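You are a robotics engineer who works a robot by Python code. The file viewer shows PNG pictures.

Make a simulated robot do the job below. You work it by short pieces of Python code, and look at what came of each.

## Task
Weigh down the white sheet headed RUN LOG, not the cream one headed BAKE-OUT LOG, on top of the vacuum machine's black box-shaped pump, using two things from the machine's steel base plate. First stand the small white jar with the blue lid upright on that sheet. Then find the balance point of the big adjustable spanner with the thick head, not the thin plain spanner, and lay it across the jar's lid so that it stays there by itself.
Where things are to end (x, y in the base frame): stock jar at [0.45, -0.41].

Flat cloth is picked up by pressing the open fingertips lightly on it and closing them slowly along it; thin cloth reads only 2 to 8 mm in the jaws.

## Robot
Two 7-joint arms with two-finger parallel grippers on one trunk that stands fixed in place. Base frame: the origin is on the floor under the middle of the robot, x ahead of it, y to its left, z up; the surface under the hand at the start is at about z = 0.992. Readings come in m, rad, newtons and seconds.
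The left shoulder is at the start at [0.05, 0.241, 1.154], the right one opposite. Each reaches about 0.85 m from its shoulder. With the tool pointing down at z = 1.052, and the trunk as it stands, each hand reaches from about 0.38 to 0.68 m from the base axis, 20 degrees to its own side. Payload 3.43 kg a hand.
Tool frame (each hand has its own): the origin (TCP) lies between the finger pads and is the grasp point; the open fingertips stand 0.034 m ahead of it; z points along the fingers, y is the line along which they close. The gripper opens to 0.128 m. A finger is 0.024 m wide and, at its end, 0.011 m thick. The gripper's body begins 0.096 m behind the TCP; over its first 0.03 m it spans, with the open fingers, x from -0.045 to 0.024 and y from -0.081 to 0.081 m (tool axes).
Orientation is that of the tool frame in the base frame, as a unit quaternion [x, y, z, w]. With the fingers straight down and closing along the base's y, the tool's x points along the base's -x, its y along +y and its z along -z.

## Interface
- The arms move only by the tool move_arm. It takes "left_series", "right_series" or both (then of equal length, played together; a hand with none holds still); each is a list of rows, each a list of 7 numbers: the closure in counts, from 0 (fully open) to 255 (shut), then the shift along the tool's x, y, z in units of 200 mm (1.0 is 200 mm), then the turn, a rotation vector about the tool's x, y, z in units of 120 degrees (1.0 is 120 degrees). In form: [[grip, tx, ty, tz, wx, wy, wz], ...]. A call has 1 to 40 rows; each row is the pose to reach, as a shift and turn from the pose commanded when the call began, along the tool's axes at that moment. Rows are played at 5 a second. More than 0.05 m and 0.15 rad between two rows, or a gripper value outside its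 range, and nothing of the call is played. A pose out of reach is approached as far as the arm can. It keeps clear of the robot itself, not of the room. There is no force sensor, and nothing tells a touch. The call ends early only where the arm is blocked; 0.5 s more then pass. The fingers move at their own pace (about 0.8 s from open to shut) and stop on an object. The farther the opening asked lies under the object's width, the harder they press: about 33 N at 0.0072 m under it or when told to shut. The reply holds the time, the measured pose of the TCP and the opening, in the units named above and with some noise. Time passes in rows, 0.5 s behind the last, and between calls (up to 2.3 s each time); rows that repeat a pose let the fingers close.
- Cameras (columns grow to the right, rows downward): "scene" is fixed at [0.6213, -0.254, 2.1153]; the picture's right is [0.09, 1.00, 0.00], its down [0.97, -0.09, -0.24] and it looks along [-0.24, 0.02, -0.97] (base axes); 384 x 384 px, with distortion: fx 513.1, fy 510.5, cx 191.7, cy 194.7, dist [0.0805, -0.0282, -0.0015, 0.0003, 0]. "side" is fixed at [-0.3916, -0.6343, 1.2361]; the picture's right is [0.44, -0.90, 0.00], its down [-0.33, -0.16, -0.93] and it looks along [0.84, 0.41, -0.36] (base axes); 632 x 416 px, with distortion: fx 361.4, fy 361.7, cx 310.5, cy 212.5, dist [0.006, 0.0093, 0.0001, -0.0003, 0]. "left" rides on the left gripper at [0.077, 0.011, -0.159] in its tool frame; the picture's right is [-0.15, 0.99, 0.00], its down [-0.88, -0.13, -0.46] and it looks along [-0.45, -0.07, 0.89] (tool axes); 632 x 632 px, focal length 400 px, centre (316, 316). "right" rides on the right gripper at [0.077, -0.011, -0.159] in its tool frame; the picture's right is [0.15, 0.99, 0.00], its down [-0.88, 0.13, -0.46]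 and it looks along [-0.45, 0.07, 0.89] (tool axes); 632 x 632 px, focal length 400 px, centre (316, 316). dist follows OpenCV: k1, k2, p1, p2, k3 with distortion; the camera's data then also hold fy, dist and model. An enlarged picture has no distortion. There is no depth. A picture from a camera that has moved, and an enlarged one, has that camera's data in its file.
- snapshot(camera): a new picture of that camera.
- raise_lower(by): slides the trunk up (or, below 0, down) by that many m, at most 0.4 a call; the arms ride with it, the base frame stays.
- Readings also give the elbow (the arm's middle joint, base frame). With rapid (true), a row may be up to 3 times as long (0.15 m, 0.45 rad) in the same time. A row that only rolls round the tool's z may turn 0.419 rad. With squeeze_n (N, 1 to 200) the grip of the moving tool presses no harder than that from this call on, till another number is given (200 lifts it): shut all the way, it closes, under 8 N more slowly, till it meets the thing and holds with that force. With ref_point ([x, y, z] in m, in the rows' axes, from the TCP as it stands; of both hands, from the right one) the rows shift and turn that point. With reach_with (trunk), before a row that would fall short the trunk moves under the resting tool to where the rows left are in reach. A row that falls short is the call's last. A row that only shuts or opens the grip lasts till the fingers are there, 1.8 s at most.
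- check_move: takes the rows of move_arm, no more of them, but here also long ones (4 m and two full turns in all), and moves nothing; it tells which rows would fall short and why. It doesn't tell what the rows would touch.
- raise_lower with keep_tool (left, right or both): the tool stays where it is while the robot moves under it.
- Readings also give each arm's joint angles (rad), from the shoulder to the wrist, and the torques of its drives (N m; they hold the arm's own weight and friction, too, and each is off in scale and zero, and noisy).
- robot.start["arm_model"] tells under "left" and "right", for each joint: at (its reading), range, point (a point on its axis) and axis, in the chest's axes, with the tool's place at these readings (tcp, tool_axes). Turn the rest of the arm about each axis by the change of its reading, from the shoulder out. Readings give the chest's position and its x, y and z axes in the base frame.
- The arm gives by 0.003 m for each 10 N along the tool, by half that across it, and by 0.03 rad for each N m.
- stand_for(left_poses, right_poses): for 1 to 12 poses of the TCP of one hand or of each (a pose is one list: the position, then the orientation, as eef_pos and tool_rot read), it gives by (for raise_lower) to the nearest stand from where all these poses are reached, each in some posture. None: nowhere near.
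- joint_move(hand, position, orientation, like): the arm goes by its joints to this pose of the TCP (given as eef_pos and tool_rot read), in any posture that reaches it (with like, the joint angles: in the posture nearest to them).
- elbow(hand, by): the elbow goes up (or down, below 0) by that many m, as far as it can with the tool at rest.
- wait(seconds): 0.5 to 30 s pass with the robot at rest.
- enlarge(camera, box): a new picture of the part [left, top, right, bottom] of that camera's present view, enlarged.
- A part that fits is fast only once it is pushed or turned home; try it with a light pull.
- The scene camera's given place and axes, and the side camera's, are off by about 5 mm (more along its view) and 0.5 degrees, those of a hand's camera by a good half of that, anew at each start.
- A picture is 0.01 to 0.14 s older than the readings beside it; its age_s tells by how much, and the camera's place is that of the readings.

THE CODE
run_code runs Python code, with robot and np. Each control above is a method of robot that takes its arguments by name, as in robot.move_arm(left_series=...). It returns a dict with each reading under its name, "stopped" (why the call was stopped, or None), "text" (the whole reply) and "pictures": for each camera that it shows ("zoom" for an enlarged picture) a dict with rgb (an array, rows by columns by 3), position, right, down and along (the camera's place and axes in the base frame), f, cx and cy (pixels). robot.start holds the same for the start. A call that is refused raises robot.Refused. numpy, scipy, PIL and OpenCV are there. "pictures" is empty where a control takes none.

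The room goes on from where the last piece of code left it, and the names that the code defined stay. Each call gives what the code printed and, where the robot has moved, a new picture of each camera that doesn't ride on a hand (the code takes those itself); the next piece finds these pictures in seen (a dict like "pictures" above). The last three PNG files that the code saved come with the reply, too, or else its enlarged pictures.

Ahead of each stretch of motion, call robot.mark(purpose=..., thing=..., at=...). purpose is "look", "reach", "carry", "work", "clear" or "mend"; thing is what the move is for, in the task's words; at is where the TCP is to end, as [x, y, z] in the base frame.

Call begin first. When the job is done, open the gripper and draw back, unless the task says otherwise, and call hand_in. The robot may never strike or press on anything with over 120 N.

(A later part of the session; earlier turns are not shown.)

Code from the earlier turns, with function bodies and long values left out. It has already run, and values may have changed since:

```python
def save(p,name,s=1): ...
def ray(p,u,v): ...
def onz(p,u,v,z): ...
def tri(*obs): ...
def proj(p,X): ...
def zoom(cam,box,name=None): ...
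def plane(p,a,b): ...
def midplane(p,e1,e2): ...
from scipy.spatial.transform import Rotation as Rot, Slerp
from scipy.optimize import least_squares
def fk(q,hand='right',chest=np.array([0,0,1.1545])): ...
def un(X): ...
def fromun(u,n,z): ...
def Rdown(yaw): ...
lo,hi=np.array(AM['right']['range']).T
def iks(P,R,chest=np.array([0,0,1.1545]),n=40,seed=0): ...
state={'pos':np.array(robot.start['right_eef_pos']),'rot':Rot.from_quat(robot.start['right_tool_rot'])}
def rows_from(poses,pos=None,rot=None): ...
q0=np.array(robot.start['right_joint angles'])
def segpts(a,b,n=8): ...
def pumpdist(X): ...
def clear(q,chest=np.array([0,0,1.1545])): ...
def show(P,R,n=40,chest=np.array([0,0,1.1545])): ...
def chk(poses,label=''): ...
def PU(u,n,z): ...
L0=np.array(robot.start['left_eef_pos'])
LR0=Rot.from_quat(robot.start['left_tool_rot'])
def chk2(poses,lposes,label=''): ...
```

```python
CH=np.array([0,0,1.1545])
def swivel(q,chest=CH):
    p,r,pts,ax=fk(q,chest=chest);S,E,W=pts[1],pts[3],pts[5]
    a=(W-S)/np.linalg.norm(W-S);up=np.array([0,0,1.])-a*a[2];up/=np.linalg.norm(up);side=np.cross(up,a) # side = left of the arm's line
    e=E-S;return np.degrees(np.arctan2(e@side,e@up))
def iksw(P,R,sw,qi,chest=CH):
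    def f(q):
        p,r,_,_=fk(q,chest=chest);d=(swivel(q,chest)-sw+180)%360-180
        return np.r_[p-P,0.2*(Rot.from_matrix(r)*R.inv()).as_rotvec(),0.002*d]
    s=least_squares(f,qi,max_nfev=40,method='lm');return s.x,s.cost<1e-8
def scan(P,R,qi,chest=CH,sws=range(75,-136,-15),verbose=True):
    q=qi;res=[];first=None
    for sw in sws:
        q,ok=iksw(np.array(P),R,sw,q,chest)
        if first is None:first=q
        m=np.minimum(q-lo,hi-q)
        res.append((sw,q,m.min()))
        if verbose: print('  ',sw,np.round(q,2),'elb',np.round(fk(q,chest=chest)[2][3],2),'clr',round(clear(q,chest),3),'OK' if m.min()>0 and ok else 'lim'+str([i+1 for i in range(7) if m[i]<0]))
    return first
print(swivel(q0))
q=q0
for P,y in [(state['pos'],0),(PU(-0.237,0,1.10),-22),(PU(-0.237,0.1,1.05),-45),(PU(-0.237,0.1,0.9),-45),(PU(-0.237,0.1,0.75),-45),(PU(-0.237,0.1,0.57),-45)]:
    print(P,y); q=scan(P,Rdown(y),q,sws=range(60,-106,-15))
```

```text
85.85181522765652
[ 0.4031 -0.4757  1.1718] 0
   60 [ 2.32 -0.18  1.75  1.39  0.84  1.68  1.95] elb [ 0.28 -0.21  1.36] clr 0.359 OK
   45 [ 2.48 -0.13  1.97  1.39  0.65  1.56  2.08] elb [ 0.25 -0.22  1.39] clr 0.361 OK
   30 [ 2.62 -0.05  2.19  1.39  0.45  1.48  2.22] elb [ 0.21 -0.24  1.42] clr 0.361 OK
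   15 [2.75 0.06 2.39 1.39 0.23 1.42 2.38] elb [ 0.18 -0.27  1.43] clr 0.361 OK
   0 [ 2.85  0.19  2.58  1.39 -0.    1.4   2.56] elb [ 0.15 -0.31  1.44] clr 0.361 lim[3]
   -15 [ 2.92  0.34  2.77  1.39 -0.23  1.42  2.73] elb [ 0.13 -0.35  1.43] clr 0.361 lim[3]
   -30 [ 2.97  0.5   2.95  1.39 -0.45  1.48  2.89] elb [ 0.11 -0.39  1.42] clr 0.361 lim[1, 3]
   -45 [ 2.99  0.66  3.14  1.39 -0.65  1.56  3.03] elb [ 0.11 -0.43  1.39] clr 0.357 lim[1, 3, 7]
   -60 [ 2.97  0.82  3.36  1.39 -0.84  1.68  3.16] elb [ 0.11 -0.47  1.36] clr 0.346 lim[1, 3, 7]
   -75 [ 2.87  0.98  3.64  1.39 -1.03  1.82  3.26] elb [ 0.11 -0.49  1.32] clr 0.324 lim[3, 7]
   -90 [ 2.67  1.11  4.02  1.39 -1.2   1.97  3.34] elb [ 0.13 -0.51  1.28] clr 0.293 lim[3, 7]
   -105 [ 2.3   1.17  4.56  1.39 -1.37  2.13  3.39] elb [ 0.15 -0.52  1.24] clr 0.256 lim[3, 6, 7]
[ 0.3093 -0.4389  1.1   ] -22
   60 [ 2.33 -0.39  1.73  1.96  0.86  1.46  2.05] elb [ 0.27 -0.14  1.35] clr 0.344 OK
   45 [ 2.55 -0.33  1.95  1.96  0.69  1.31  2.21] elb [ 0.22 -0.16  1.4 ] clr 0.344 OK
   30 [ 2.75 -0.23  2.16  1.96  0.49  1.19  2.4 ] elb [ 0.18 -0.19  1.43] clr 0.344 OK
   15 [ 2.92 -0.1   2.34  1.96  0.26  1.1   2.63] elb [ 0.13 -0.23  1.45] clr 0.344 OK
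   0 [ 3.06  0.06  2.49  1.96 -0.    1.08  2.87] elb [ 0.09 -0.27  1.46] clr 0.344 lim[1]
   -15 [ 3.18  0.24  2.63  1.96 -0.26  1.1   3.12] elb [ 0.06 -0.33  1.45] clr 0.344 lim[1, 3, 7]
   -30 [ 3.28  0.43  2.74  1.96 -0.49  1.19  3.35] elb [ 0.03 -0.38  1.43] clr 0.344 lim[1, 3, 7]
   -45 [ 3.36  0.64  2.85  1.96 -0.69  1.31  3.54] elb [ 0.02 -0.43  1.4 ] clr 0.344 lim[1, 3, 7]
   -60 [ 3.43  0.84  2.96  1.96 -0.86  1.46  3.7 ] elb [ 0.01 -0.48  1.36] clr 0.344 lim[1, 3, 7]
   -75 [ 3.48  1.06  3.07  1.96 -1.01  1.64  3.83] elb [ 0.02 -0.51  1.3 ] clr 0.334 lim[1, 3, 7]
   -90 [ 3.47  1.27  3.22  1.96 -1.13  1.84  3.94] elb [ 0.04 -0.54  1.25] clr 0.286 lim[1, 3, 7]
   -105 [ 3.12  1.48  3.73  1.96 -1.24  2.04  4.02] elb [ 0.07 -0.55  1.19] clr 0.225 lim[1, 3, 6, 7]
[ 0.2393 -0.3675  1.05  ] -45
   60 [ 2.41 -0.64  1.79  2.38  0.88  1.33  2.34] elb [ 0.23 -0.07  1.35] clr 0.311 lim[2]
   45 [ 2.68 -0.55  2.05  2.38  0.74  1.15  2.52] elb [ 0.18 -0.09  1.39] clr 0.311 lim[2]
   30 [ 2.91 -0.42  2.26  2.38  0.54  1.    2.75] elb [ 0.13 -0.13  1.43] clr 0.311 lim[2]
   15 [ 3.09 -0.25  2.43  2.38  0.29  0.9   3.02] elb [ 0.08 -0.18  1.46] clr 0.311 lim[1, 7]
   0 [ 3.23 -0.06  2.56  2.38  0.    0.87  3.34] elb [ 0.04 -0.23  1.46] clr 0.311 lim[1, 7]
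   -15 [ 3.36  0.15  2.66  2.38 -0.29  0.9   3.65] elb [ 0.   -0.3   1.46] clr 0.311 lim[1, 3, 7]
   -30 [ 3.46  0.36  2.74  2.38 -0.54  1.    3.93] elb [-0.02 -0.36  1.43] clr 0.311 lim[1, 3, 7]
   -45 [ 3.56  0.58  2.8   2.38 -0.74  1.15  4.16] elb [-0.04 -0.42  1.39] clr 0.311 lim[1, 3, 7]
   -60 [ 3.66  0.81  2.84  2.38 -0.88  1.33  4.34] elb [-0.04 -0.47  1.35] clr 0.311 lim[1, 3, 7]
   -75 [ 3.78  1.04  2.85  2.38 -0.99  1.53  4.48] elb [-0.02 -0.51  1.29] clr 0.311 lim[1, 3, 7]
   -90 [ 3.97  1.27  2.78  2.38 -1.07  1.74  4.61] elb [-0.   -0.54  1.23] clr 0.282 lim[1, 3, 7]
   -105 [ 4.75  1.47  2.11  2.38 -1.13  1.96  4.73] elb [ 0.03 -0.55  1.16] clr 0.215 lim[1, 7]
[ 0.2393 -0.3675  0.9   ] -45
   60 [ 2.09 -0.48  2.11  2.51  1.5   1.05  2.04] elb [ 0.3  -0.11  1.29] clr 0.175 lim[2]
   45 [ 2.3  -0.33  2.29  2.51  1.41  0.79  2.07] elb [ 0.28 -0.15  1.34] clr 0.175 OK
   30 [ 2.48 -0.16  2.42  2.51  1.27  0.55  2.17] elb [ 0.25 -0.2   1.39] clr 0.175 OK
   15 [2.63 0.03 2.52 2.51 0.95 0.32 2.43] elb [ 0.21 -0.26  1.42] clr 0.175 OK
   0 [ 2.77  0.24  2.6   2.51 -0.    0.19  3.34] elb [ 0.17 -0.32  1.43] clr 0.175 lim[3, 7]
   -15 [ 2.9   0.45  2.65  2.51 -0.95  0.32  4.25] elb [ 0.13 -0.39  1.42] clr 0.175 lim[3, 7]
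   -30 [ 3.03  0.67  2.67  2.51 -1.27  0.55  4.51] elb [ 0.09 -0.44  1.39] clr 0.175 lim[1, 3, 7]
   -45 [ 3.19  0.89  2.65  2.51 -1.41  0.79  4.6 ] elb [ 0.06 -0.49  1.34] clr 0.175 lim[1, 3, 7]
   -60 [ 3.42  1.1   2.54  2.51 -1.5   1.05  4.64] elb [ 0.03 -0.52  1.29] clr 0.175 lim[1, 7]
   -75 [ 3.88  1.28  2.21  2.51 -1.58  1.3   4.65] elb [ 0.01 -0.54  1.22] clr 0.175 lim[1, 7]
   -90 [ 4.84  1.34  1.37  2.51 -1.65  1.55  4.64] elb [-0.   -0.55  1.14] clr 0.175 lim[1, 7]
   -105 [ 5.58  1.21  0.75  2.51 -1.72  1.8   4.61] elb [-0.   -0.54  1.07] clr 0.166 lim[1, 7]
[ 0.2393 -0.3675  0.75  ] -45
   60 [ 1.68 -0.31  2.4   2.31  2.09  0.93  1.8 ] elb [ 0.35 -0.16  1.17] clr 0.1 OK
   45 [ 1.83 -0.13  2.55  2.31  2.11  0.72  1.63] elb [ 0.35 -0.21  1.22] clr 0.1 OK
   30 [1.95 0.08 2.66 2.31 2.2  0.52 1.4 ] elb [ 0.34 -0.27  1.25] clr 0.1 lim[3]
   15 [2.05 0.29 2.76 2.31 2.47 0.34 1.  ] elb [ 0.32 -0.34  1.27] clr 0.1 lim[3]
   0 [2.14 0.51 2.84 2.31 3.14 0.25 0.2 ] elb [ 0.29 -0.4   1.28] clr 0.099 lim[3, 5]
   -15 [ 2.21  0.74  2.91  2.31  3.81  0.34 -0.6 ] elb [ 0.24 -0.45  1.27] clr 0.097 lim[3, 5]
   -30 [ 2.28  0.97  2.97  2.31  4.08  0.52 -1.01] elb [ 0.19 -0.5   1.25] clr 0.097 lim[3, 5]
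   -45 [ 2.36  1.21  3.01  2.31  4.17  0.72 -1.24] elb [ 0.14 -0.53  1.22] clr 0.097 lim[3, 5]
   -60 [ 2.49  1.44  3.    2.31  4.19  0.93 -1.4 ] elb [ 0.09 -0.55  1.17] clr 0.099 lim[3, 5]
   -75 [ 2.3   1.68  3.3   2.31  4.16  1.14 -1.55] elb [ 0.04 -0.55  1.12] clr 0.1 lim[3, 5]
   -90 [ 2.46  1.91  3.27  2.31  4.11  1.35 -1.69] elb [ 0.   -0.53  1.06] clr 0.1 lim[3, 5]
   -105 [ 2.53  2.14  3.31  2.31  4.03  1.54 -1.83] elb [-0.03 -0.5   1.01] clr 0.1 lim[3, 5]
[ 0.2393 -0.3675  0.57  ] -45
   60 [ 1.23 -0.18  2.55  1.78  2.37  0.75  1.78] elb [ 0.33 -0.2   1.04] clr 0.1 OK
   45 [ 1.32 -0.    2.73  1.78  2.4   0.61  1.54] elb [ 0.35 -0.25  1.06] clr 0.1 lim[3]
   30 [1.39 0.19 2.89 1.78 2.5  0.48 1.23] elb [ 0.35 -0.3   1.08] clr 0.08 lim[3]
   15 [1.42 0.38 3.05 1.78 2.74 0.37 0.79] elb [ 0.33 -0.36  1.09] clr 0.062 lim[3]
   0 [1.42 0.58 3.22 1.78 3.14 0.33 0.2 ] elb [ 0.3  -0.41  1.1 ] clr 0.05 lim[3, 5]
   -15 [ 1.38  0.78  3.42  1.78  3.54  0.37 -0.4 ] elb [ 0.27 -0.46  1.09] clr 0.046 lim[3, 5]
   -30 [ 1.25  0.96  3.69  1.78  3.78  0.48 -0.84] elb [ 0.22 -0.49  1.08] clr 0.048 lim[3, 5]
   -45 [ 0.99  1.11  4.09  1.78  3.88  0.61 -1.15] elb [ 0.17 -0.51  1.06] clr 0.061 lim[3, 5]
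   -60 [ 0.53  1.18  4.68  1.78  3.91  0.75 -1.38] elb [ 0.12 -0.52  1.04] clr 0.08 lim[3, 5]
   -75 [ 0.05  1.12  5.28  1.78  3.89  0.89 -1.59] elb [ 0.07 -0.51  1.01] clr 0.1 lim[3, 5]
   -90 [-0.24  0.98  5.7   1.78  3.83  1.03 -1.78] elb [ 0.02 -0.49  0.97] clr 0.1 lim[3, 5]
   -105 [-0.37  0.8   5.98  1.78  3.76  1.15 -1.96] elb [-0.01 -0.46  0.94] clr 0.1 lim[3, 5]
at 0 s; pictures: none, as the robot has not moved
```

```python
from scipy.interpolate import PchipInterpolator
def dense(way,step=0.04,astep=0.12,pos=None,rot=None,ease=False):
    # way: list of (grip,P,R); smooth path from the present pose
    pos=state['pos'] if pos is None else pos; rot=state['rot'] if rot is None else rot
    Ps=np.array([pos]+[np.array(w[1],float) for w in way]);Rs=Rot.concatenate([rot]+[w[2] for w in way])
    gs=[way[0][0]]+[w[0] for w in way]
    d=[max(np.linalg.norm(Ps[i+1]-Ps[i])/step,(Rs[i].inv()*Rs[i+1]).magnitude()/astep,1e-3) for i in range(len(way))]
    s=np.r_[0,np.cumsum(d)];f=PchipInterpolator(s,Ps);sl=Slerp(s,Rs)
    n=max(1,int(np.ceil(s[-1])))
    while True:
        if ease and n>=3:
            w=np.ones(n+2);w[0]=0.5;w[-1]=0.3;w[-2]=0.65;ts=np.cumsum(w)/w.sum()*s[-1]
        else: ts=np.linspace(0,s[-1],n+1)[1:]
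        ts=np.minimum(ts,s[-1])
        PP=np.vstack([pos,f(ts)]);RR=Rot.concatenate([rot,sl(ts)])
        if np.linalg.norm(np.diff(PP,axis=0),axis=1).max()<0.0485 and (RR[:-1].inv()*RR[1:]).magnitude().max()<0.145: break
        n+=1
    return [(float(np.interp(t,s,gs)),f(t),sl(t)) for t in ts]
for ulat in (-0.45,-0.35,-0.15,-0.05,0.05):
    for yaw in (-45,0):
        ps=dense([(0,PU(ulat,0.0,1.10),Rdown(yaw/2)),(0,PU(ulat,0.09,1.02),Rdown(yaw)),(0,PU(ulat,0.10,0.9),Rdown(yaw)),(0,PU(ulat,0.10,0.8),Rdown(yaw)),(0,PU(-0.237,0.103,0.68),Rdown(yaw)),(0,PU(-0.237,0.103,0.57),Rdown(yaw))])
        chk(ps,f'{ulat} {yaw} n={len(ps)}')
```

```text
-0.45 -45 n=30 -> every row is in reach
-0.45 0 n=30 -> every row is in reach
-0.35 -45 n=22 -> every row is in reach
-0.35 0 n=21 -> every row is in reach
-0.15 -45 n=19 -> right hand would fall short: row 4, 5, 6, 7, 8, 9, 10, 11, 12, 13, 14, 15, 16, 17, 18, 19 (row 4: the arm would meet the robot's body; short by 0.025 m and 0.07 rad; another posture of the arm reaches the last pose; with reach_with the robot looks for a place from which the rows are in reach)
-0.15 0 n=19 -> right hand would fall short: row 4, 5, 6, 7, 8, 9, 10, 11, 12, 13, 14 (row 4: the arm would meet the robot's body; short by 0.02 m and 0.0 rad; another posture of the arm reaches the last pose; with reach_with the robot looks for a place from which the rows are in reach)
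-0.05 -45 n=24 -> right hand would fall short: row 5, 6, 7, 8, 9, 10, 11, 12, 13, 14, 15, 16, 17, 18, 19, 20, 21, 22, 23, 24 (row 5: the arm would meet the robot's body; short by 0.011 m and 0.017 rad; another posture of the arm reaches the last pose; with reach_with the robot looks for a place from which the rows are in reach)
-0.05 0 n=24 -> right hand would fall short: row 5, 6, 7, 8, 9, 10, 11, 12, 13, 14, 15, 16, 17, 18, 19, 20, 21, 22, 23, 24 (row 5: the arm would meet the robot's body; short by 0.011 m and 0.0 rad; another posture of the arm reaches the last pose; with reach_with the robot looks for a place from which the rows are in reach)
0.05 -45 n=31 -> right hand would fall short: row 7, 8, 9, 10, 11, 12, 13, 14, 15, 16, 17, 18, 19, 20, 21, 22, 23, 24, 25, 26, 27, 28, 29, 30, 31 (row 7: the arm would meet the robot's body; short by 0.026 m and 0.052 rad; another posture of the arm reaches the last pose; with reach_with the robot looks for a place from which the rows are in reach)
0.05 0 n=31 -> right hand would fall short: row 7, 8, 9, 10, 11, 12, 13, 14, 15, 16, 17, 18, 19, 20, 21, 22, 23, 24, 25, 26, 27, 28, 29, 30, 31 (row 7: the arm would meet the robot's body; short by 0.023 m and 0.0 rad; another posture of the arm reaches the last pose; with reach_with the robot looks for a place from which the rows are in reach)
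at 0 s; pictures: scene, side
```

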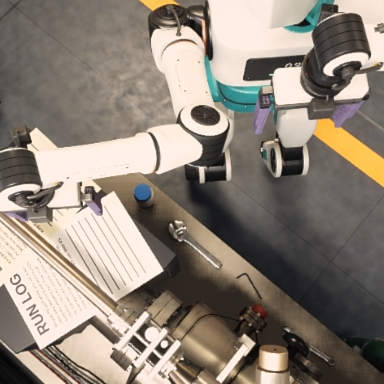

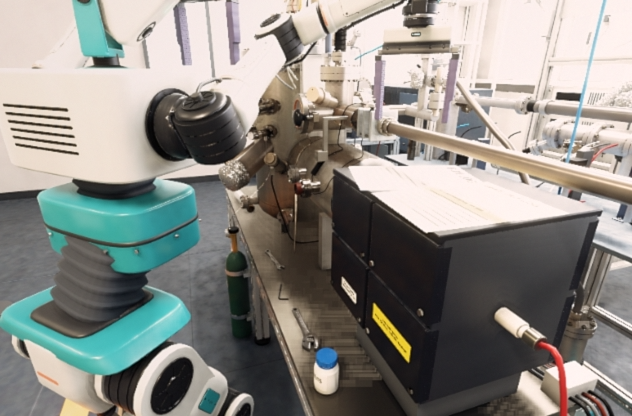

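```python
def trip(ul,nl=0.105,sy=45):
    J=[(0,PU(ul+0.02,0.0,1.10),Rdown(-30)),(0,PU(ul,nl-0.015,1.03),Rdown(-45)),(0,PU(ul,nl,0.9),Rdown(-45)),(0,PU(-0.237,0.103,0.72),Rdown(-45)),(0,PU(-0.237,0.103,0.57),Rdown(-45))]
    B=[(0,PU(-0.237,0.103,0.70),Rdown(-45)),(0,PU(ul,nl,0.9),Rdown(-45)),(0,PU(ul,nl-0.02,1.05),Rdown(-45)),(0,PU(ul+0.03,0.02,1.10),Rdown(-45)),(0,[0.45,-0.41,1.09],Rdown(-45)),(0,[0.45,-0.41,1.05],Rdown(-45))]
    S=[(0,[0.45,-0.41,1.14],Rdown(-45)),(0,PU(ul+0.02,0.0,1.10),Rdown(0)),(0,PU(ul,nl-0.005,1.03),Rdown(sy/2)),(0,PU(ul,nl+0.01,0.9),Rdown(sy)),(0,PU(-0.1,0.11,0.70),Rdown(sy)),(0,PU(-0.065,0.103,0.546),Rdown(sy))]
    T=[(0,PU(-0.1,0.11,0.70),Rdown(sy)),(0,PU(ul,nl+0.01,0.9),Rdown(sy)),(0,PU(ul,nl-0.005,1.03),Rdown(sy)),(0,PU(ul+0.02,0.0,1.10),Rdown(sy)),(0,[0.45,-0.41,1.15],Rdown(sy)),(0,[0.45,-0.41,1.11],Rdown(sy))]
    return J,B,S,T
for ul in (-0.30,-0.33,-0.36):
    J,B,S,T=trip(ul)
    chk(J+B+S,f'{ul} JBS')
    chk(J[:3]+S[4:]+T,f'{ul} ST')
```

```text
-0.3 JBS -> right hand would fall short: row 3, 4, 5, 6, 7, 12, 13, 15, 16, 17 (row 3: joint 4 at its end (1 is at the shoulder); short by 0.043 m and 0.0 rad; another posture of the arm reaches the last pose; with reach_with the robot looks for a place from which the rows are in reach)
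-0.3 ST -> right hand would fall short: row 3, 4, 5, 6, 7, 8, 10 (row 3: joint 4 at its end (1 is at the shoulder); short by 0.043 m and 0.0 rad; another posture of the arm reaches the last pose; with reach_with the robot looks for a place from which the rows are in reach)
-0.33 JBS -> right hand would fall short: row 3, 10, 12, 13, 15, 16, 17 (row 3: joint 4 at its end (1 is at the shoulder); short by 0.011 m and 0.0 rad; another posture of the arm reaches the last pose; with reach_with the robot looks for a place from which the rows are in reach)
-0.33 ST -> right hand would fall short: row 3, 4, 5, 6, 7, 8 (row 3: joint 4 at its end (1 is at the shoulder); short by 0.011 m and 0.0 rad; another posture of the arm reaches the last pose; with reach_with the robot looks for a place from which the rows are in reach)
-0.36 JBS -> right hand would fall short: row 12, 13, 15, 16, 17 (row 12: the arm would meet the other arm; short by 0.022 m and 0.0 rad; another posture of the arm reaches the last pose; with reach_with the robot looks for a place from which the rows are in reach)
-0.36 ST -> right hand would fall short: row 4, 5, 6, 7, 8 (row 4: the arm would meet the other arm; short by 0.132 m and 0.646 rad; another posture of the arm reaches the last pose; with reach_with the robot looks for a place from which the rows are in reach)
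at 0 s; pictures: scene, side
```

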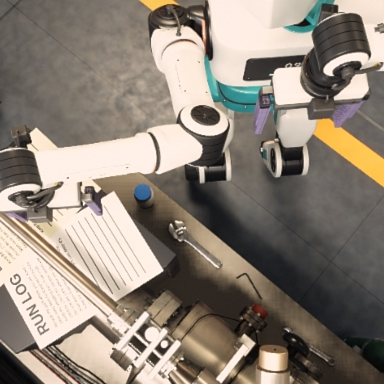

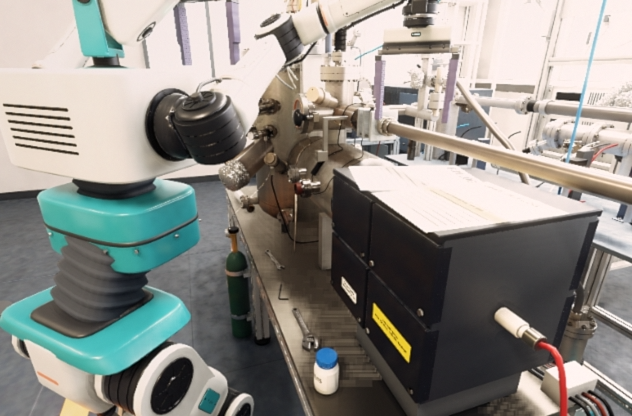

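```python
Lg=np.array([0.36,0.17,1.27])
def chkL(ps,label): 
    chk2(ps,[(0,Lg,LR0)]*len(ps),label)
for ul in (-0.37,-0.40):
    J,B,S,T=trip(ul)
    chkL(J+B+S,f'{ul} JBS')
    chkL(J[:3]+S[4:]+T,f'{ul} ST')
J,B,S,T=trip(-0.38)
for ul in (-0.1,-0.03,0.05):
    _,_,S2,T2=trip(ul)
    chkL(J+B+S2,f'{ul} JB S2 (from row 12)')
    chkL(J[:3]+S[4:]+T2,f'{ul} S T2 (from row 6)')
```

```text
-0.37 JBS -> right hand would fall short: row 16, 17 (row 16: joint 4 at its end (1 is at the shoulder); short by 0.333 m and 0.0 rad; another posture of the arm reaches the last pose; with reach_with the robot looks for a place from which the rows are in reach)
-0.37 ST -> right hand would fall short: row 4, 5, 6, 7, 8 (row 4: the arm would meet the robot's body; short by 0.12 m and 0.559 rad; another posture of the arm reaches the last pose; with reach_with the robot looks for a place from which the rows are in reach)
-0.4 JBS -> right hand would fall short: row 16, 17 (row 16: the arm would meet the robot's body; short by 0.121 m and 0.0 rad; another posture of the arm reaches the last pose; with reach_with the robot looks for a place from which the rows are in reach)
-0.4 ST -> right hand would fall short: row 4, 5, 6, 7 (row 4: the arm would meet the robot's body; short by 0.117 m and 0.506 rad; another posture of the arm reaches the last pose; with reach_with the robot looks for a place from which the rows are in reach)
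-0.1 JB S2 (from row 12) -> right hand would fall short: row 13, 14, 15, 16, 17 (row 13: the arm would meet the robot's body; short by 0.087 m and 0.733 rad; another posture of the arm reaches the last pose; with reach_with the robot looks for a place from which the rows are in reach)
-0.1 S T2 (from row 6) -> right hand would fall short: row 4, 5, 6, 7, 8, 9, 10, 11 (row 4: the arm would meet the robot's body; short by 0.122 m and 0.559 rad; another posture of the arm reaches the last pose; with reach_with the robot looks for a place from which the rows are in reach)
-0.03 JB S2 (from row 12) -> right hand would fall short: row 13, 14, 15, 16, 17 (row 13: the arm would meet the robot's body; short by 0.135 m and 0.785 rad; another posture of the arm reaches the last pose; with reach_with the robot looks for a place from which the rows are in reach)
-0.03 S T2 (from row 6) -> right hand would fall short: row 4, 5, 6, 7, 8, 9, 10 (row 4: the arm would meet the robot's body; short by 0.122 m and 0.559 rad; another posture of the arm reaches the last pose; with reach_with the robot looks for a place from which the rows are in reach)
0.05 JB S2 (from row 12) -> right hand would fall short: row 13, 14, 15, 16, 17 (row 13: the arm would meet the robot's body; short by 0.195 m and 0.75 rad; another posture of the arm reaches the last pose; with reach_with the robot looks for a place from which the rows are in reach)
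0.05 S T2 (from row 6) -> right hand would fall short: row 4, 5, 6, 7, 8, 9, 10, 11 (row 4: the arm would meet the robot's body; short by 0.122 m and 0.559 rad; another posture of the arm reaches the last pose; with reach_with the robot looks for a place from which the rows are in reach)
at 0 s; pictures: scene, side
```

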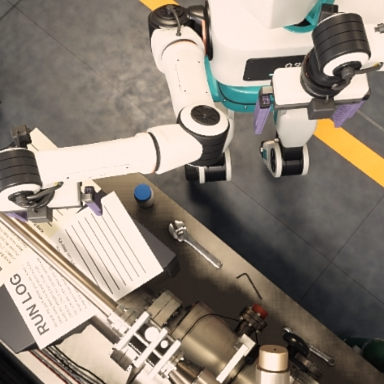

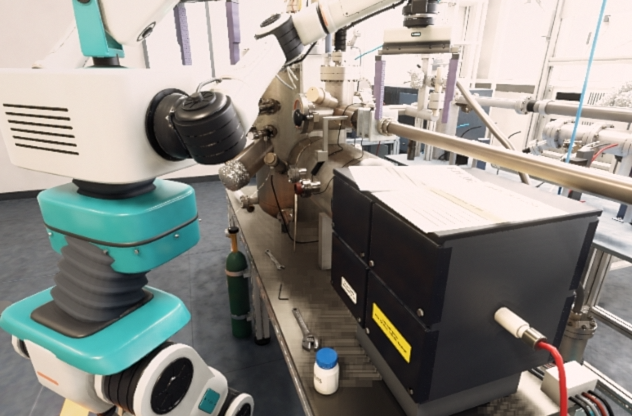

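```python
q=np.array([1.23,-0.18,2.55,1.78,2.37,0.75,1.78])
for P,y in [(PU(-0.15,0.103,0.56),0),(PU(-0.065,0.103,0.546),45),(PU(-0.065,0.103,0.70),45),(PU(-0.065,0.103,0.9),45),(PU(-0.065,0.103,1.05),45),([0.45,-0.41,1.12],45)]:
    print(P,y); q=scan(P,Rdown(y),q,sws=range(75,-16,-15))
J,B,S,T=trip(-0.38)
for zz in (0.72,0.65,0.58):
    chkL(J[:3]+[(0,PU(-0.28,0.11,zz),Rdown(0)),(0,PU(-0.18,0.11,zz),Rdown(45)),(0,PU(-0.12,0.11,zz),Rdown(45)),(0,PU(-0.065,0.11,zz),Rdown(45)),(0,PU(-0.065,0.103,0.546),Rdown(45))],f'low {zz}')
```

```text
[ 0.2993 -0.3045  0.56  ] 0
   75 [ 1.01 -0.58  2.13  1.66  2.31  0.86  1.63] elb [ 0.27 -0.09  1.  ] clr 0.103 lim[2]
   60 [ 1.17 -0.45  2.39  1.66  2.26  0.71  1.45] elb [ 0.31 -0.12  1.03] clr 0.103 lim[2]
   45 [ 1.3  -0.3   2.62  1.66  2.25  0.56  1.24] elb [ 0.33 -0.16  1.06] clr 0.103 lim[3]
   30 [ 1.38 -0.13  2.82  1.66  2.33  0.41  0.96] elb [ 0.35 -0.21  1.08] clr 0.103 lim[3]
   15 [1.42 0.06 3.   1.66 2.57 0.28 0.52] elb [ 0.35 -0.26  1.09] clr 0.099 lim[3]
   0 [ 1.43  0.25  3.18  1.66  3.14  0.22 -0.25] elb [ 0.35 -0.32  1.09] clr 0.076 lim[3, 5]
   -15 [ 1.41  0.43  3.36  1.66  3.71  0.28 -1.01] elb [ 0.33 -0.37  1.09] clr 0.059 lim[3, 5]
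[ 0.36  -0.245  0.546] 45
   75 [ 0.92 -0.67  1.92  1.44  2.14  0.82  1.26] elb [ 0.25 -0.06  0.99] clr 0.103 lim[2]
   60 [ 1.1  -0.59  2.23  1.44  2.04  0.67  1.13] elb [ 0.28 -0.08  1.02] clr 0.103 lim[2]
   45 [ 1.24 -0.47  2.5   1.44  1.95  0.51  1.  ] elb [ 0.31 -0.11  1.05] clr 0.103 lim[2]
   30 [ 1.33 -0.32  2.73  1.44  1.89  0.34  0.86] elb [ 0.33 -0.15  1.07] clr 0.103 lim[3]
   15 [ 1.38 -0.16  2.94  1.44  1.9   0.18  0.64] elb [ 0.35 -0.2   1.08] clr 0.103 lim[3]
   0 [ 1.4   0.01  3.14  1.44  3.14  0.04 -0.8 ] elb [ 0.35 -0.24  1.08] clr 0.103 lim[3, 5]
   -15 [ 1.38  0.18  3.34  1.44  4.38  0.18 -2.23] elb [ 0.35 -0.29  1.08] clr 0.085 lim[3, 5]
[ 0.36  -0.245  0.7  ] 45
   75 [ 1.3  -0.89  2.01  1.93  2.    1.05  1.16] elb [ 0.25 -0.01  1.09] clr 0.103 lim[2]
   60 [ 1.56 -0.77  2.35  1.93  1.92  0.85  1.05] elb [ 0.28 -0.04  1.14] clr 0.103 lim[2]
   45 [ 1.73 -0.6   2.61  1.93  1.85  0.64  0.96] elb [ 0.31 -0.07  1.18] clr 0.103 lim[2, 3]
   30 [ 1.83 -0.41  2.81  1.93  1.79  0.43  0.85] elb [ 0.33 -0.12  1.21] clr 0.103 lim[2, 3]
   15 [ 1.88 -0.2   2.98  1.93  1.79  0.22  0.7 ] elb [ 0.35 -0.18  1.23] clr 0.103 lim[3]
   0 [ 1.9   0.01  3.14  1.93  3.14  0.03 -0.8 ] elb [ 0.35 -0.24  1.24] clr 0.103 lim[3, 5]
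   -15 [ 1.89  0.22  3.29  1.93  4.49  0.22 -2.29] elb [ 0.34 -0.31  1.23] clr 0.098 lim[3, 5]
[ 0.36  -0.245  0.9  ] 45
   75 [ 1.95 -1.    2.08  2.21  1.51  1.31  1.21] elb [0.22 0.01 1.21] clr 0.177 lim[2]
   60 [ 2.25 -0.86  2.44  2.21  1.39  1.07  1.24] elb [ 0.23 -0.02  1.28] clr 0.177 lim[2]
   45 [ 2.42 -0.66  2.69  2.21  1.24  0.84  1.32] elb [ 0.23 -0.06  1.33] clr 0.177 lim[2, 3]
   30 [ 2.52 -0.45  2.86  2.21  1.01  0.63  1.47] elb [ 0.23 -0.11  1.37] clr 0.177 lim[2, 3]
   15 [ 2.57 -0.22  3.    2.21  0.63  0.45  1.78] elb [ 0.23 -0.18  1.4 ] clr 0.177 lim[3]
   0 [2.59 0.01 3.13 2.21 0.   0.38 2.34] elb [ 0.23 -0.24  1.41] clr 0.177 lim[3]
   -15 [ 2.57  0.24  3.26  2.21 -0.63  0.45  2.91] elb [ 0.23 -0.31  1.4 ] clr 0.177 lim[3]
[ 0.36  -0.245  1.05 ] 45
   75 [ 2.36 -0.96  2.03  2.11  1.1   1.54  1.32] elb [0.19 0.   1.28] clr 0.312 lim[2]
   60 [ 2.65 -0.83  2.4   2.11  0.96  1.35  1.44] elb [ 0.17 -0.02  1.34] clr 0.312 lim[2]
   45 [ 2.83 -0.65  2.65  2.11  0.78  1.17  1.6 ] elb [ 0.15 -0.06  1.39] clr 0.312 lim[2, 3]
   30 [ 2.93 -0.44  2.84  2.11  0.57  1.03  1.8 ] elb [ 0.13 -0.11  1.43] clr 0.312 lim[2, 3]
   15 [ 2.98 -0.22  2.99  2.11  0.3   0.93  2.06] elb [ 0.12 -0.18  1.45] clr 0.312 lim[1, 3]
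   0 [3.   0.   3.13 2.11 0.   0.89 2.34] elb [ 0.11 -0.24  1.46] clr 0.312 lim[1, 3]
   -15 [ 2.99  0.23  3.27  2.11 -0.3   0.93  2.63] elb [ 0.12 -0.31  1.45] clr 0.312 lim[1, 3]
[0.45, -0.41, 1.12] 45
   75 [ 2.1  -0.36  1.66  1.47  1.09  1.72  1.23] elb [ 0.31 -0.15  1.3 ] clr 0.344 OK
   60 [ 2.28 -0.32  1.91  1.47  0.9   1.57  1.32] elb [ 0.28 -0.16  1.34] clr 0.361 OK
   45 [ 2.44 -0.25  2.16  1.47  0.7   1.44  1.45] elb [ 0.26 -0.18  1.38] clr 0.361 OK
   30 [ 2.57 -0.13  2.38  1.47  0.48  1.34  1.6 ] elb [ 0.23 -0.21  1.41] clr 0.361 OK
   15 [2.68 0.   2.58 1.47 0.25 1.28 1.77] elb [ 0.2  -0.25  1.42] clr 0.361 lim[3]
   0 [ 2.76  0.16  2.77  1.47 -0.    1.25  1.96] elb [ 0.18 -0.3   1.43] clr 0.361 lim[3]
   -15 [ 2.81  0.32  2.96  1.47 -0.25  1.28  2.14] elb [ 0.16 -0.34  1.42] clr 0.361 lim[3]
low 0.72 -> right hand would fall short: row 5, 6, 7, 8 (row 5: the arm would meet the robot's body; short by 0.025 m and 0.209 rad; another posture of the arm reaches the last pose; with reach_with the robot looks for a place from which the rows are in reach)
low 0.65 -> right hand would fall short: row 5, 6, 7, 8 (row 5: the arm would meet the robot's body; short by 0.025 m and 0.209 rad; another posture of the arm reaches the last pose; with reach_with the robot looks for a place from which the rows are in reach)
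low 0.58 -> right hand would fall short: row 6, 7, 8 (row 6: the arm would meet the robot's body; short by 0.059 m and 0.0 rad; another posture of the arm reaches the last pose; with reach_with the robot looks for a place from which the rows are in reach)
at 0 s; pictures: scene, side
```

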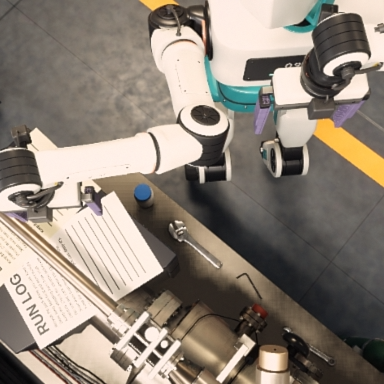

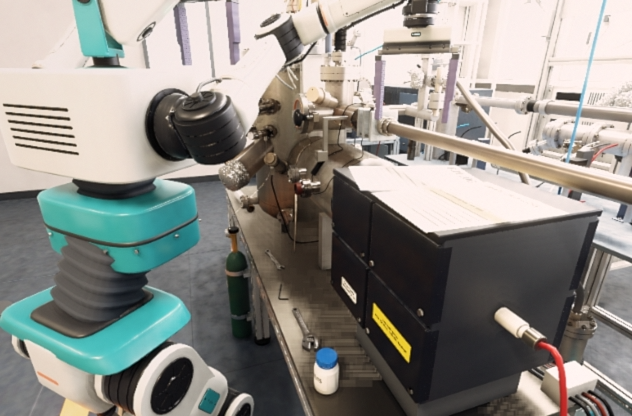

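```python
q=np.array([1.65,1.14,-1.22,1.59,-1.53,1.99,-1.89])
for P,y in [([0.45,-0.41,1.05],-45),([0.45,-0.41,1.13],-90),(PU(-0.1,0.02,1.09),-100),(PU(-0.08,0.11,1.0),-135),(PU(-0.065,0.11,0.9),-135),(PU(-0.065,0.11,0.8),-135),(PU(-0.065,0.11,0.7),-135),(PU(-0.065,0.103,0.546),-135),(PU(-0.15,0.10,0.75),-45),(PU(-0.237,0.103,0.68),-45),(PU(-0.237,0.103,0.57),-45)]:
    print(P,y); q=scan(P,Rdown(y),q,sws=range(-90,-181,-15)); scan(P,Rdown(y),q,sws=range(-75,-29,15))
```

```text
0.5   1.13] clr 0.141 OK
   -120 [ 1.07  0.9  -0.66  2.23 -1.52  2.15  0.41] elb [ 0.23 -0.48  1.07] clr 0.082 lim[6]
   -135 [ 0.9   0.7  -0.41  2.23 -1.63  2.39  0.41] elb [ 0.25 -0.43  1.02] clr 0.051 lim[6]
   -150 [ 0.81  0.48 -0.24  2.23 -1.78  2.63  0.36] elb [ 0.26 -0.38  0.98] clr 0.074 lim[6]
   -165 [ 0.77  0.25 -0.1   2.23 -2.09  2.85  0.14] elb [ 0.27 -0.32  0.95] clr 0.112 lim[6]
   -180 [ 0.76  0.02  0.02  2.23 -3.14  2.98 -0.82] elb [ 0.28 -0.25  0.94] clr 0.149 lim[5, 6]
   -75 [ 2.33  1.05 -2.13  2.23 -1.21  1.45  0.27] elb [ 0.18 -0.5   1.26] clr 0.268 OK
   -60 [ 2.63  0.89 -2.5   2.23 -1.08  1.24  0.17] elb [ 0.16 -0.47  1.33] clr 0.268 OK
   -45 [ 2.79  0.69 -2.74  2.23 -0.91  1.04  0.03] elb [ 0.15 -0.43  1.38] clr 0.268 lim[3]
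   -30 [ 2.88  0.47 -2.91  2.23 -0.69  0.86 -0.18] elb [ 0.14 -0.38  1.42] clr 0.268 lim[3]
[ 0.3551 -0.24    0.9   ] -135
   -90 [ 1.51  1.08 -1.57  2.23 -1.63  1.55  0.36] elb [ 0.21 -0.51  1.14] clr 0.154 OK
   -105 [ 1.06  1.02 -1.06  2.23 -1.74  1.78  0.34] elb [ 0.21 -0.5   1.08] clr 0.089 OK
   -120 [ 0.76  0.87 -0.69  2.23 -1.87  2.01  0.28] elb [ 0.21 -0.47  1.01] clr 0.055 lim[6]
   -135 [ 0.59  0.67 -0.44  2.23 -2.03  2.24  0.18] elb [ 0.2  -0.43  0.96] clr 0.083 lim[6]
   -150 [ 0.49  0.46 -0.27  2.23 -2.26  2.44 -0.  ] elb [ 0.2  -0.37  0.92] clr 0.12 lim[6]
   -165 [ 0.44  0.23 -0.13  2.23 -2.63  2.59 -0.31] elb [ 0.2  -0.31  0.89] clr 0.141 lim[6]
   -180 [ 0.43 -0.   -0.    2.23 -3.14  2.65 -0.78] elb [ 0.2  -0.24  0.88] clr 0.158 lim[5, 6]
   -75 [ 1.96  1.02 -2.09  2.23 -1.52  1.31  0.36] elb [ 0.22 -0.5   1.21] clr 0.181 OK
   -60 [ 2.26  0.87 -2.46  2.23 -1.4   1.07  0.33] elb [ 0.22 -0.47  1.28] clr 0.181 OK
   -45 [ 2.44  0.67 -2.7   2.23 -1.25  0.84  0.26] elb [ 0.22 -0.43  1.33] clr 0.181 lim[3]
   -30 [ 2.53  0.46 -2.87  2.23 -1.02  0.62  0.11] elb [ 0.23 -0.37  1.37] clr 0.181 lim[3]
[ 0.3551 -0.24    0.8   ] -135
   -90 [ 1.2   1.04 -1.57  2.14 -1.9   1.41  0.35] elb [ 0.21 -0.5   1.09] clr 0.097 OK
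   -105 [ 0.79  0.99 -1.09  2.14 -2.02  1.62  0.26] elb [ 0.19 -0.49  1.03] clr 0.061 OK
   -120 [ 0.49  0.84 -0.72  2.14 -2.16  1.82  0.14] elb [ 0.17 -0.46  0.97] clr 0.083 OK
   -135 [ 0.32  0.66 -0.47  2.14 -2.33  2.01 -0.01] elb [ 0.15 -0.42  0.92] clr 0.115 OK
   -150 [ 0.22  0.45 -0.29  2.14 -2.55  2.16 -0.22] elb [ 0.13 -0.37  0.88] clr 0.118 lim[6]
   -165 [ 0.17  0.23 -0.14  2.14 -2.82  2.26 -0.48] elb [ 0.12 -0.31  0.86] clr 0.118 lim[6]
   -180 [ 0.16 -0.   -0.    2.14 -3.14  2.3  -0.78] elb [ 0.12 -0.24  0.85] clr 0.118 lim[5, 6]
   -75 [ 1.62  0.98 -2.06  2.14 -1.8   1.18  0.41] elb [ 0.24 -0.49  1.15] clr 0.114 OK
   -60 [ 1.91  0.84 -2.42  2.14 -1.71  0.95  0.46] elb [ 0.26 -0.46  1.21] clr 0.118 OK
   -45 [ 2.08  0.65 -2.67  2.14 -1.61  0.72  0.49] elb [ 0.28 -0.42  1.26] clr 0.118 lim[3]
   -30 [ 2.18  0.44 -2.86  2.14 -1.48  0.49  0.48] elb [ 0.29 -0.37  1.3 ] clr 0.118 lim[3]
[ 0.3551 -0.24    0.7   ] -135
   -90 [ 0.95  0.95 -1.58  1.95 -2.11  1.25  0.31] elb [ 0.21 -0.48  1.04] clr 0.059 OK
   -105 [ 0.6   0.9  -1.14  1.95 -2.23  1.43  0.18] elb [ 0.17 -0.47  0.99] clr 0.07 OK
   -120 [ 0.34  0.78 -0.79  1.95 -2.36  1.6   0.03] elb [ 0.14 -0.45  0.94] clr 0.11 OK
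   -135 [ 0.17  0.61 -0.53  1.95 -2.52  1.74 -0.13] elb [ 0.11 -0.41  0.9 ] clr 0.11 OK
   -150 [ 0.07  0.42 -0.33  1.95 -2.7   1.85 -0.33] elb [ 0.09 -0.36  0.87] clr 0.11 OK
   -165 [ 0.01  0.21 -0.16  1.95 -2.92  1.92 -0.55] elb [ 0.07 -0.3   0.85] clr 0.11 lim[5]
   -180 [-0.    0.   -0.    1.95 -3.14  1.95 -0.78] elb [ 0.07 -0.24  0.84] clr 0.11 lim[5]
   -75 [ 1.3   0.9  -2.01  1.95 -2.02  1.06  0.42] elb [ 0.25 -0.47  1.09] clr 0.067 OK
   -60 [ 1.56  0.78 -2.36  1.95 -1.94  0.85  0.53] elb [ 0.28 -0.45  1.14] clr 0.075 OK
   -45 [ 1.73  0.61 -2.62  1.95 -1.87  0.65  0.63] elb [ 0.31 -0.41  1.18] clr 0.085 lim[3]
   -30 [ 1.83  0.42 -2.82  1.95 -1.83  0.43  0.75] elb [ 0.33 -0.36  1.21] clr 0.093 lim[3]
[ 0.36  -0.245  0.546] -135
   -90 [ 0.69  0.72 -1.56  1.44 -2.25  0.96  0.16] elb [ 0.21 -0.43  0.96] clr 0.079 OK
   -105 [ 0.47  0.68 -1.22  1.44 -2.37  1.09  0.02] elb [ 0.17 -0.42  0.93] clr 0.103 OK
   -120 [ 0.28  0.6  -0.91  1.44 -2.51  1.21 -0.13] elb [ 0.14 -0.4   0.9 ] clr 0.103 OK
   -135 [ 0.14  0.48 -0.64  1.44 -2.65  1.3  -0.28] elb [ 0.11 -0.37  0.88] clr 0.103 OK
   -150 [ 0.05  0.33 -0.4   1.44 -2.81  1.37 -0.45] elb [ 0.08 -0.33  0.86] clr 0.103 OK
   -165 [ 0.    0.17 -0.19  1.44 -2.97  1.41 -0.62] elb [ 0.07 -0.29  0.85] clr 0.103 lim[5]
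   -180 [-0.01  0.    0.01  1.44 -3.14  1.43 -0.8 ] elb [ 0.07 -0.24  0.84] clr 0.103 lim[5]
   -75 [ 0.91  0.69 -1.9   1.44 -2.14  0.82  0.29] elb [ 0.24 -0.42  0.99] clr 0.057 OK
   -60 [ 1.09  0.61 -2.21  1.44 -2.04  0.67  0.42] elb [ 0.28 -0.41  1.02] clr 0.054 OK
   -45 [ 1.24  0.49 -2.49  1.44 -1.95  0.51  0.55] elb [ 0.31 -0.38  1.05] clr 0.056 OK
   -30 [ 1.33  0.34 -2.73  1.44 -1.89  0.34  0.69] elb [ 0.33 -0.34  1.07] clr 0.07 lim[3]
[ 0.3014 -0.3066  0.75  ] -45
   -90 [ 0.57  1.26 -1.11  2.21 -2.1   1.34 -1.41] elb [ 0.12 -0.53  1.06] clr 0.091 OK
   -105 [ 0.11  1.1  -0.56  2.21 -2.2   1.54 -1.54] elb [ 0.08 -0.51  1.01] clr 0.1 OK
   -120 [-0.06  0.89 -0.29  2.21 -2.32  1.72 -1.69] elb [ 0.06 -0.48  0.95] clr 0.1 OK
   -135 [-0.13  0.67 -0.12  2.21 -2.47  1.88 -1.87] elb [ 0.04 -0.43  0.91] clr 0.1 OK
   -150 [-0.14  0.44  0.01  2.21 -2.66  2.01 -2.08] elb [ 0.03 -0.37  0.87] clr 0.1 lim[6]
   -165 [-0.12  0.21  0.13  2.21 -2.89  2.1  -2.33] elb [ 0.03 -0.31  0.85] clr 0.1 lim[5, 6]
   -180 [-0.08 -0.02  0.25  2.21 -3.14  2.13 -2.61] elb [ 0.04 -0.24  0.84] clr 0.1 lim[5, 6]
   -75 [ 1.35  1.27 -1.98  2.21 -2.03  1.13 -1.29] elb [ 0.16 -0.53  1.12] clr 0.09 OK
   -60 [ 1.83  1.12 -2.55  2.21 -1.98  0.91 -1.18] elb [ 0.2  -0.51  1.18] clr 0.092 OK
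   -45 [ 2.01  0.91 -2.84  2.21 -1.96  0.7  -1.05] elb [ 0.24 -0.48  1.22] clr 0.093 lim[3]
   -30 [ 2.08  0.68 -3.01  2.21 -1.99  0.48 -0.88] elb [ 0.27 -0.43  1.26] clr 0.096 lim[3]
[ 0.2372 -0.3654  0.68  ] -45
   -90 [-0.48  1.15 -0.22  2.14 -2.33  1.23 -1.71] elb [ 0.01 -0.52  1.03] clr 0.103 OK
   -105 [-0.54  0.92 -0.04  2.14 -2.4   1.4  -1.88] elb [-0.03 -0.49  0.98] clr 0.103 OK
   -120 [-0.53  0.7   0.09  2.14 -2.51  1.54 -2.06] elb [-0.05 -0.44  0.94] clr 0.103 OK
   -135 [-0.49  0.47  0.2   2.14 -2.63  1.67 -2.26] elb [-0.06 -0.39  0.9 ] clr 0.103 OK
   -150 [-0.43  0.25  0.31  2.14 -2.78  1.77 -2.47] elb [-0.06 -0.32  0.88] clr 0.103 OK
   -165 [-0.35  0.04  0.43  2.14 -2.96  1.83 -2.7 ] elb [-0.04 -0.26  0.86] clr 0.103 lim[5]
   -180 [-0.24 -0.16  0.57  2.14 -3.14  1.85 -2.94] elb [-0.01 -0.2   0.85] clr 0.103 lim[5]
   -75 [-0.18  1.35 -0.64  2.14 -2.28  1.06 -1.54] elb [ 0.05 -0.54  1.07] clr 0.103 OK
   -60 [ 1.1   1.42 -2.04  2.14 -2.26  0.88 -1.36] elb [ 0.1  -0.54  1.12] clr 0.089 OK
   -45 [ 1.74  1.24 -2.79  2.14 -2.29  0.7  -1.14] elb [ 0.16 -0.53  1.15] clr 0.08 lim[3]
   -30 [ 1.86  1.02 -3.03  2.14 -2.41  0.54 -0.86] elb [ 0.21 -0.5   1.18] clr 0.078 lim[3]
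[ 0.2372 -0.3654  0.57  ] -45
   -90 [-0.24  0.98 -0.58  1.78 -2.46  1.03 -1.77] elb [ 0.02 -0.49  0.97] clr 0.103 OK
   -105 [-0.38  0.8  -0.31  1.78 -2.53  1.15 -1.95] elb [-0.01 -0.46  0.94] clr 0.103 OK
   -120 [-0.43  0.6  -0.1   1.78 -2.63  1.26 -2.14] elb [-0.04 -0.42  0.91] clr 0.103 OK
   -135 [-0.44  0.4   0.07  1.78 -2.74  1.36 -2.33] elb [-0.05 -0.36  0.89] clr 0.103 OK
   -150 [-0.41  0.21  0.23  1.78 -2.86  1.42 -2.53] elb [-0.05 -0.31  0.87] clr 0.103 lim[5]
   -165 [-0.34  0.01  0.39  1.78 -3.    1.47 -2.73] elb [-0.04 -0.25  0.86] clr 0.103 lim[5]
   -180 [-0.25 -0.16  0.56  1.78 -3.14  1.48 -2.94] elb [-0.01 -0.2   0.85] clr 0.103 lim[5]
   -75 [ 0.05  1.12 -1.    1.78 -2.41  0.89 -1.58] elb [ 0.07 -0.51  1.01] clr 0.103 OK
   -60 [ 0.52  1.18 -1.61  1.78 -2.39  0.75 -1.37] elb [ 0.12 -0.52  1.03] clr 0.081 OK
   -45 [ 0.98  1.11 -2.2   1.78 -2.41  0.61 -1.13] elb [ 0.17 -0.51  1.06] clr 0.062 OK
   -30 [ 1.25  0.96 -2.6   1.78 -2.52  0.48 -0.82] elb [ 0.22 -0.49  1.08] clr 0.049 lim[3]
at 0 s; pictures: none, as the robot has not moved
```

```python
CH2=CH+np.array([0,0,0.07])
def roddist(X):
    u,n,z=un(X);return np.hypot(n+0.173,z-1.093)-0.02
def toolpts(p,r):
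    L=[[0,0.07,0.034],[0,-0.07,0.034],[-0.045,0.081,-0.096],[-0.045,-0.081,-0.096],[0.024,0.081,-0.096],[0.024,-0.081,-0.096],[0.1,0,-0.15]]
    return [p+r@np.array(l) for l in L]
def simjm(qa,qb,chest,verbose=False):
    pa=fk(qa,chest=chest)[0];pb=fk(qb,chest=chest)[0];out=[]
    for t in np.linspace(0,1,21):
        q=qa+t*(qb-qa);p,r,pts,ax=fk(q,chest=chest)
        d=pb-pa;s=np.clip((p-pa)@d/(d@d),0,1);dev=np.linalg.norm(p-pa-s*d)
        tp=toolpts(p,r);c=min(min(pumpdist(x),roddist(x)) for x in tp)
        tilt=np.degrees(np.arccos(-r[2,2]))
        out.append((dev,c,clear(q,chest),tilt))
        if verbose:print(round(t,2),p,'un',un(p),'elb',pts[3],'dev %.3f toolclr %.3f armclr %.3f tilt %.0f'%out[-1])
    o=np.array(out);return o[:,0].max(),o[:,1].min(),o[:,2].min(),o[:,3].max()
qo=np.array([1.65,1.14,-1.22,1.59,-1.53,1.99,-1.89])
for P in ([0.42,-0.45,1.12],PU(-0.1,0.0,1.12),PU(-0.15,0.1,1.08),PU(-0.1,0.14,1.0),PU(-0.15,0.12,0.85),PU(-0.237,0.11,0.75),PU(-0.4,0.12,1.0),PU(-0.4,0.12,0.8)):
    for sw in (-80,-100,-125):
        q,ok=iksw(np.array(P),Rdown(-45),sw,qo,CH2);m=np.minimum(q-lo,hi-q).min()
        print(np.round(P,2),sw,np.round(q,2),'ok' if m>0 else 'LIM',np.round(simjm(q0,q,CH2),3))
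```

```text
code17:14: RuntimeWarning: invalid value encountered in arccos
  tilt=np.degrees(np.arccos(-r[2,2]))
[ 0.42 -0.45  1.12] -80 [ 2.6   1.18 -2.46  1.64 -1.23  1.65 -2.04] ok [0.568 0.067 0.336   nan]
[ 0.42 -0.45  1.12] -100 [ 1.89  1.29 -1.54  1.64 -1.46  1.9  -1.99] ok [0.47  0.067 0.269   nan]
[ 0.42 -0.45  1.12] -125 [ 1.12  1.12 -0.51  1.64 -1.76  2.22 -2.  ] LIM [0.35  0.067 0.188   nan]
[ 0.41 -0.34  1.12] -80 [ 2.42  1.11 -2.19  1.87 -1.19  1.63 -1.7 ] ok [0.549 0.094 0.335   nan]
[ 0.41 -0.34  1.12] -100 [ 1.76  1.17 -1.37  1.87 -1.38  1.9  -1.61] ok [0.457 0.094 0.264   nan]
[ 0.41 -0.34  1.12] -125 [ 1.16  0.97 -0.57  1.87 -1.62  2.26 -1.59] LIM [0.354 0.094 0.176   nan]
[ 0.3  -0.31  1.08] -80 [-0.36  1.88  0.62  2.34 -1.19  1.54 -1.44] ok [0.39  0.071 0.121   nan]
[ 0.3  -0.31  1.08] -100 [ 1.53  1.36 -1.15  2.34 -1.31  1.85 -1.34] ok [0.412 0.1   0.243   nan]
[ 0.3  -0.31  1.08] -125 [ 0.81  1.04 -0.28  2.34 -1.42  2.24 -1.25] LIM [0.311 0.1   0.139   nan]
[ 0.31 -0.24  1.  ] -80 [ 2.    1.13 -2.    2.4  -1.47  1.42 -1.14] ok [0.502 0.1   0.278   nan]
[ 0.31 -0.24  1.  ] -100 [ 1.23  1.14 -1.15  2.4  -1.59  1.75 -1.13] ok [0.416 0.1   0.193   nan]
[ 0.31 -0.24  1.  ] -125 [ 0.69  0.86 -0.51  2.4  -1.75  2.16 -1.17] LIM [0.329 0.1   0.099   nan]
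[ 0.29 -0.29  0.85] -80 [ 1.28  1.3  -1.83  2.32 -2.01  1.24 -1.25] ok [0.484 0.052 0.153   nan]
[ 0.29 -0.29  0.85] -100 [ 0.28  1.2  -0.72  2.32 -2.11  1.53 -1.41] ok [0.364 0.047 0.104   nan]
[ 0.29 -0.29  0.85] -125 [-0.07  0.85 -0.23  2.32 -2.31  1.86 -1.65] ok [0.303 0.034 0.092   nan]
[ 0.23 -0.36  0.75] -80 [-0.35  1.29 -0.45  2.16 -2.31  1.12 -1.57] ok [0.327 0.    0.072   nan]
[ 0.23 -0.36  0.75] -100 [-0.54  0.99 -0.1   2.16 -2.39  1.34 -1.81] ok [0.287 0.    0.066   nan]
[ 0.23 -0.36  0.75] -125 [-0.54  0.62  0.12  2.16 -2.56  1.59 -2.11] ok [0.256 0.    0.061   nan]
[ 0.11 -0.47  1.  ] -80 [ 1.35  2.53 -1.46  2.49 -1.47  1.42 -2.4 ] ok [0.442 0.08  0.264   nan]
[ 0.11 -0.47  1.  ] -100 [ 1.75  2.51 -1.57  2.49 -1.57  1.75 -2.38] ok [0.421 0.081 0.272   nan]
[ 0.11 -0.47  1.  ] -125 [-0.89  0.6   1.44  2.49 -1.71  2.17 -2.41] LIM [0.186 0.058 0.085   nan]
[ 0.11 -0.47  0.8 ] -80 [ 1.8   2.42 -2.4   2.25 -2.17  1.18 -2.34] ok [0.517 0.    0.111   nan]
[ 0.11 -0.47  0.8 ] -100 [ 2.05  2.65 -2.39  2.25 -2.26  1.44 -2.53] LIM [0.512 0.    0.12    nan]
[ 0.11 -0.47  0.8 ] -125 [ 2.35  2.92 -2.29  2.25 -2.44  1.72 -2.81] LIM [0.504 0.    0.128   nan]
at 0 s; pictures: none, as the robot has not moved
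```

```python
def probe(way,label):
    r=robot.check_move(right_series=rows_from(way)); print(label,len(way),'->',r['text'][:170])
for ul,nl,zz in [(-0.45,0.11,0.72),(-0.5,0.12,0.7),(-0.55,0.15,0.7),(-0.6,0.15,0.8),(-0.45,0.11,0.6)]:
    way=[(0,PU(ul+0.05,0.0,1.10),Rdown(-30)),(0,PU(ul,nl,1.0),Rdown(-45)),(0,PU(ul,nl,zz),Rdown(-45)),(0,PU(-0.237,0.103,0.68),Rdown(-45)),(0,PU(-0.237,0.103,0.57),Rdown(-45)),(0,PU(-0.065,0.103,0.65),Rdown(-45)),(0,PU(-0.065,0.12,0.9),Rdown(-45))]
    probe(way,(ul,nl,zz))
print(robot.stand_for(right_poses=[list(PU(-0.237,0.103,0.57))+list(Rdown(-45).as_quat()),list(PU(-0.065,0.103,0.546))+list(Rdown(-135).as_quat()),[0.45,-0.41,1.12]+list(Rdown(-135).as_quat())]))
```

```text
(-0.45, 0.11, 0.72) 7 -> right hand would fall short: row 6, 7 (row 6: the arm would meet the robot's body; short by 0.122 m and 0.0 rad; another posture of the arm reaches the last pose; with re
(-0.5, 0.12, 0.7) 7 -> right hand would fall short: row 6, 7 (row 6: the arm would meet the robot's body; short by 0.121 m and 0.0 rad; another posture of the arm reaches the last pose; with re
(-0.55, 0.15, 0.7) 7 -> right hand would fall short: row 4, 5, 6, 7 (row 4: joint 3, 5 at its end (1 is at the shoulder); short by 0.144 m and 0.0 rad; another posture of the arm reaches the las
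(-0.6, 0.15, 0.8) 7 -> right hand would fall short: row 6, 7 (row 6: the arm would meet the robot's body; short by 0.122 m and 0.0 rad; another posture of the arm reaches the last pose; with re
(-0.45, 0.11, 0.6) 7 -> right hand would fall short: row 6, 7 (row 6: the arm would meet the robot's body; short by 0.123 m and 0.0 rad; another posture of the arm reaches the last pose; with re
{'stopped': None, 'text': 'by: 0.0', 'by': 0.0, 'pictures': {}}
at 0 s; pictures: scene, side
```

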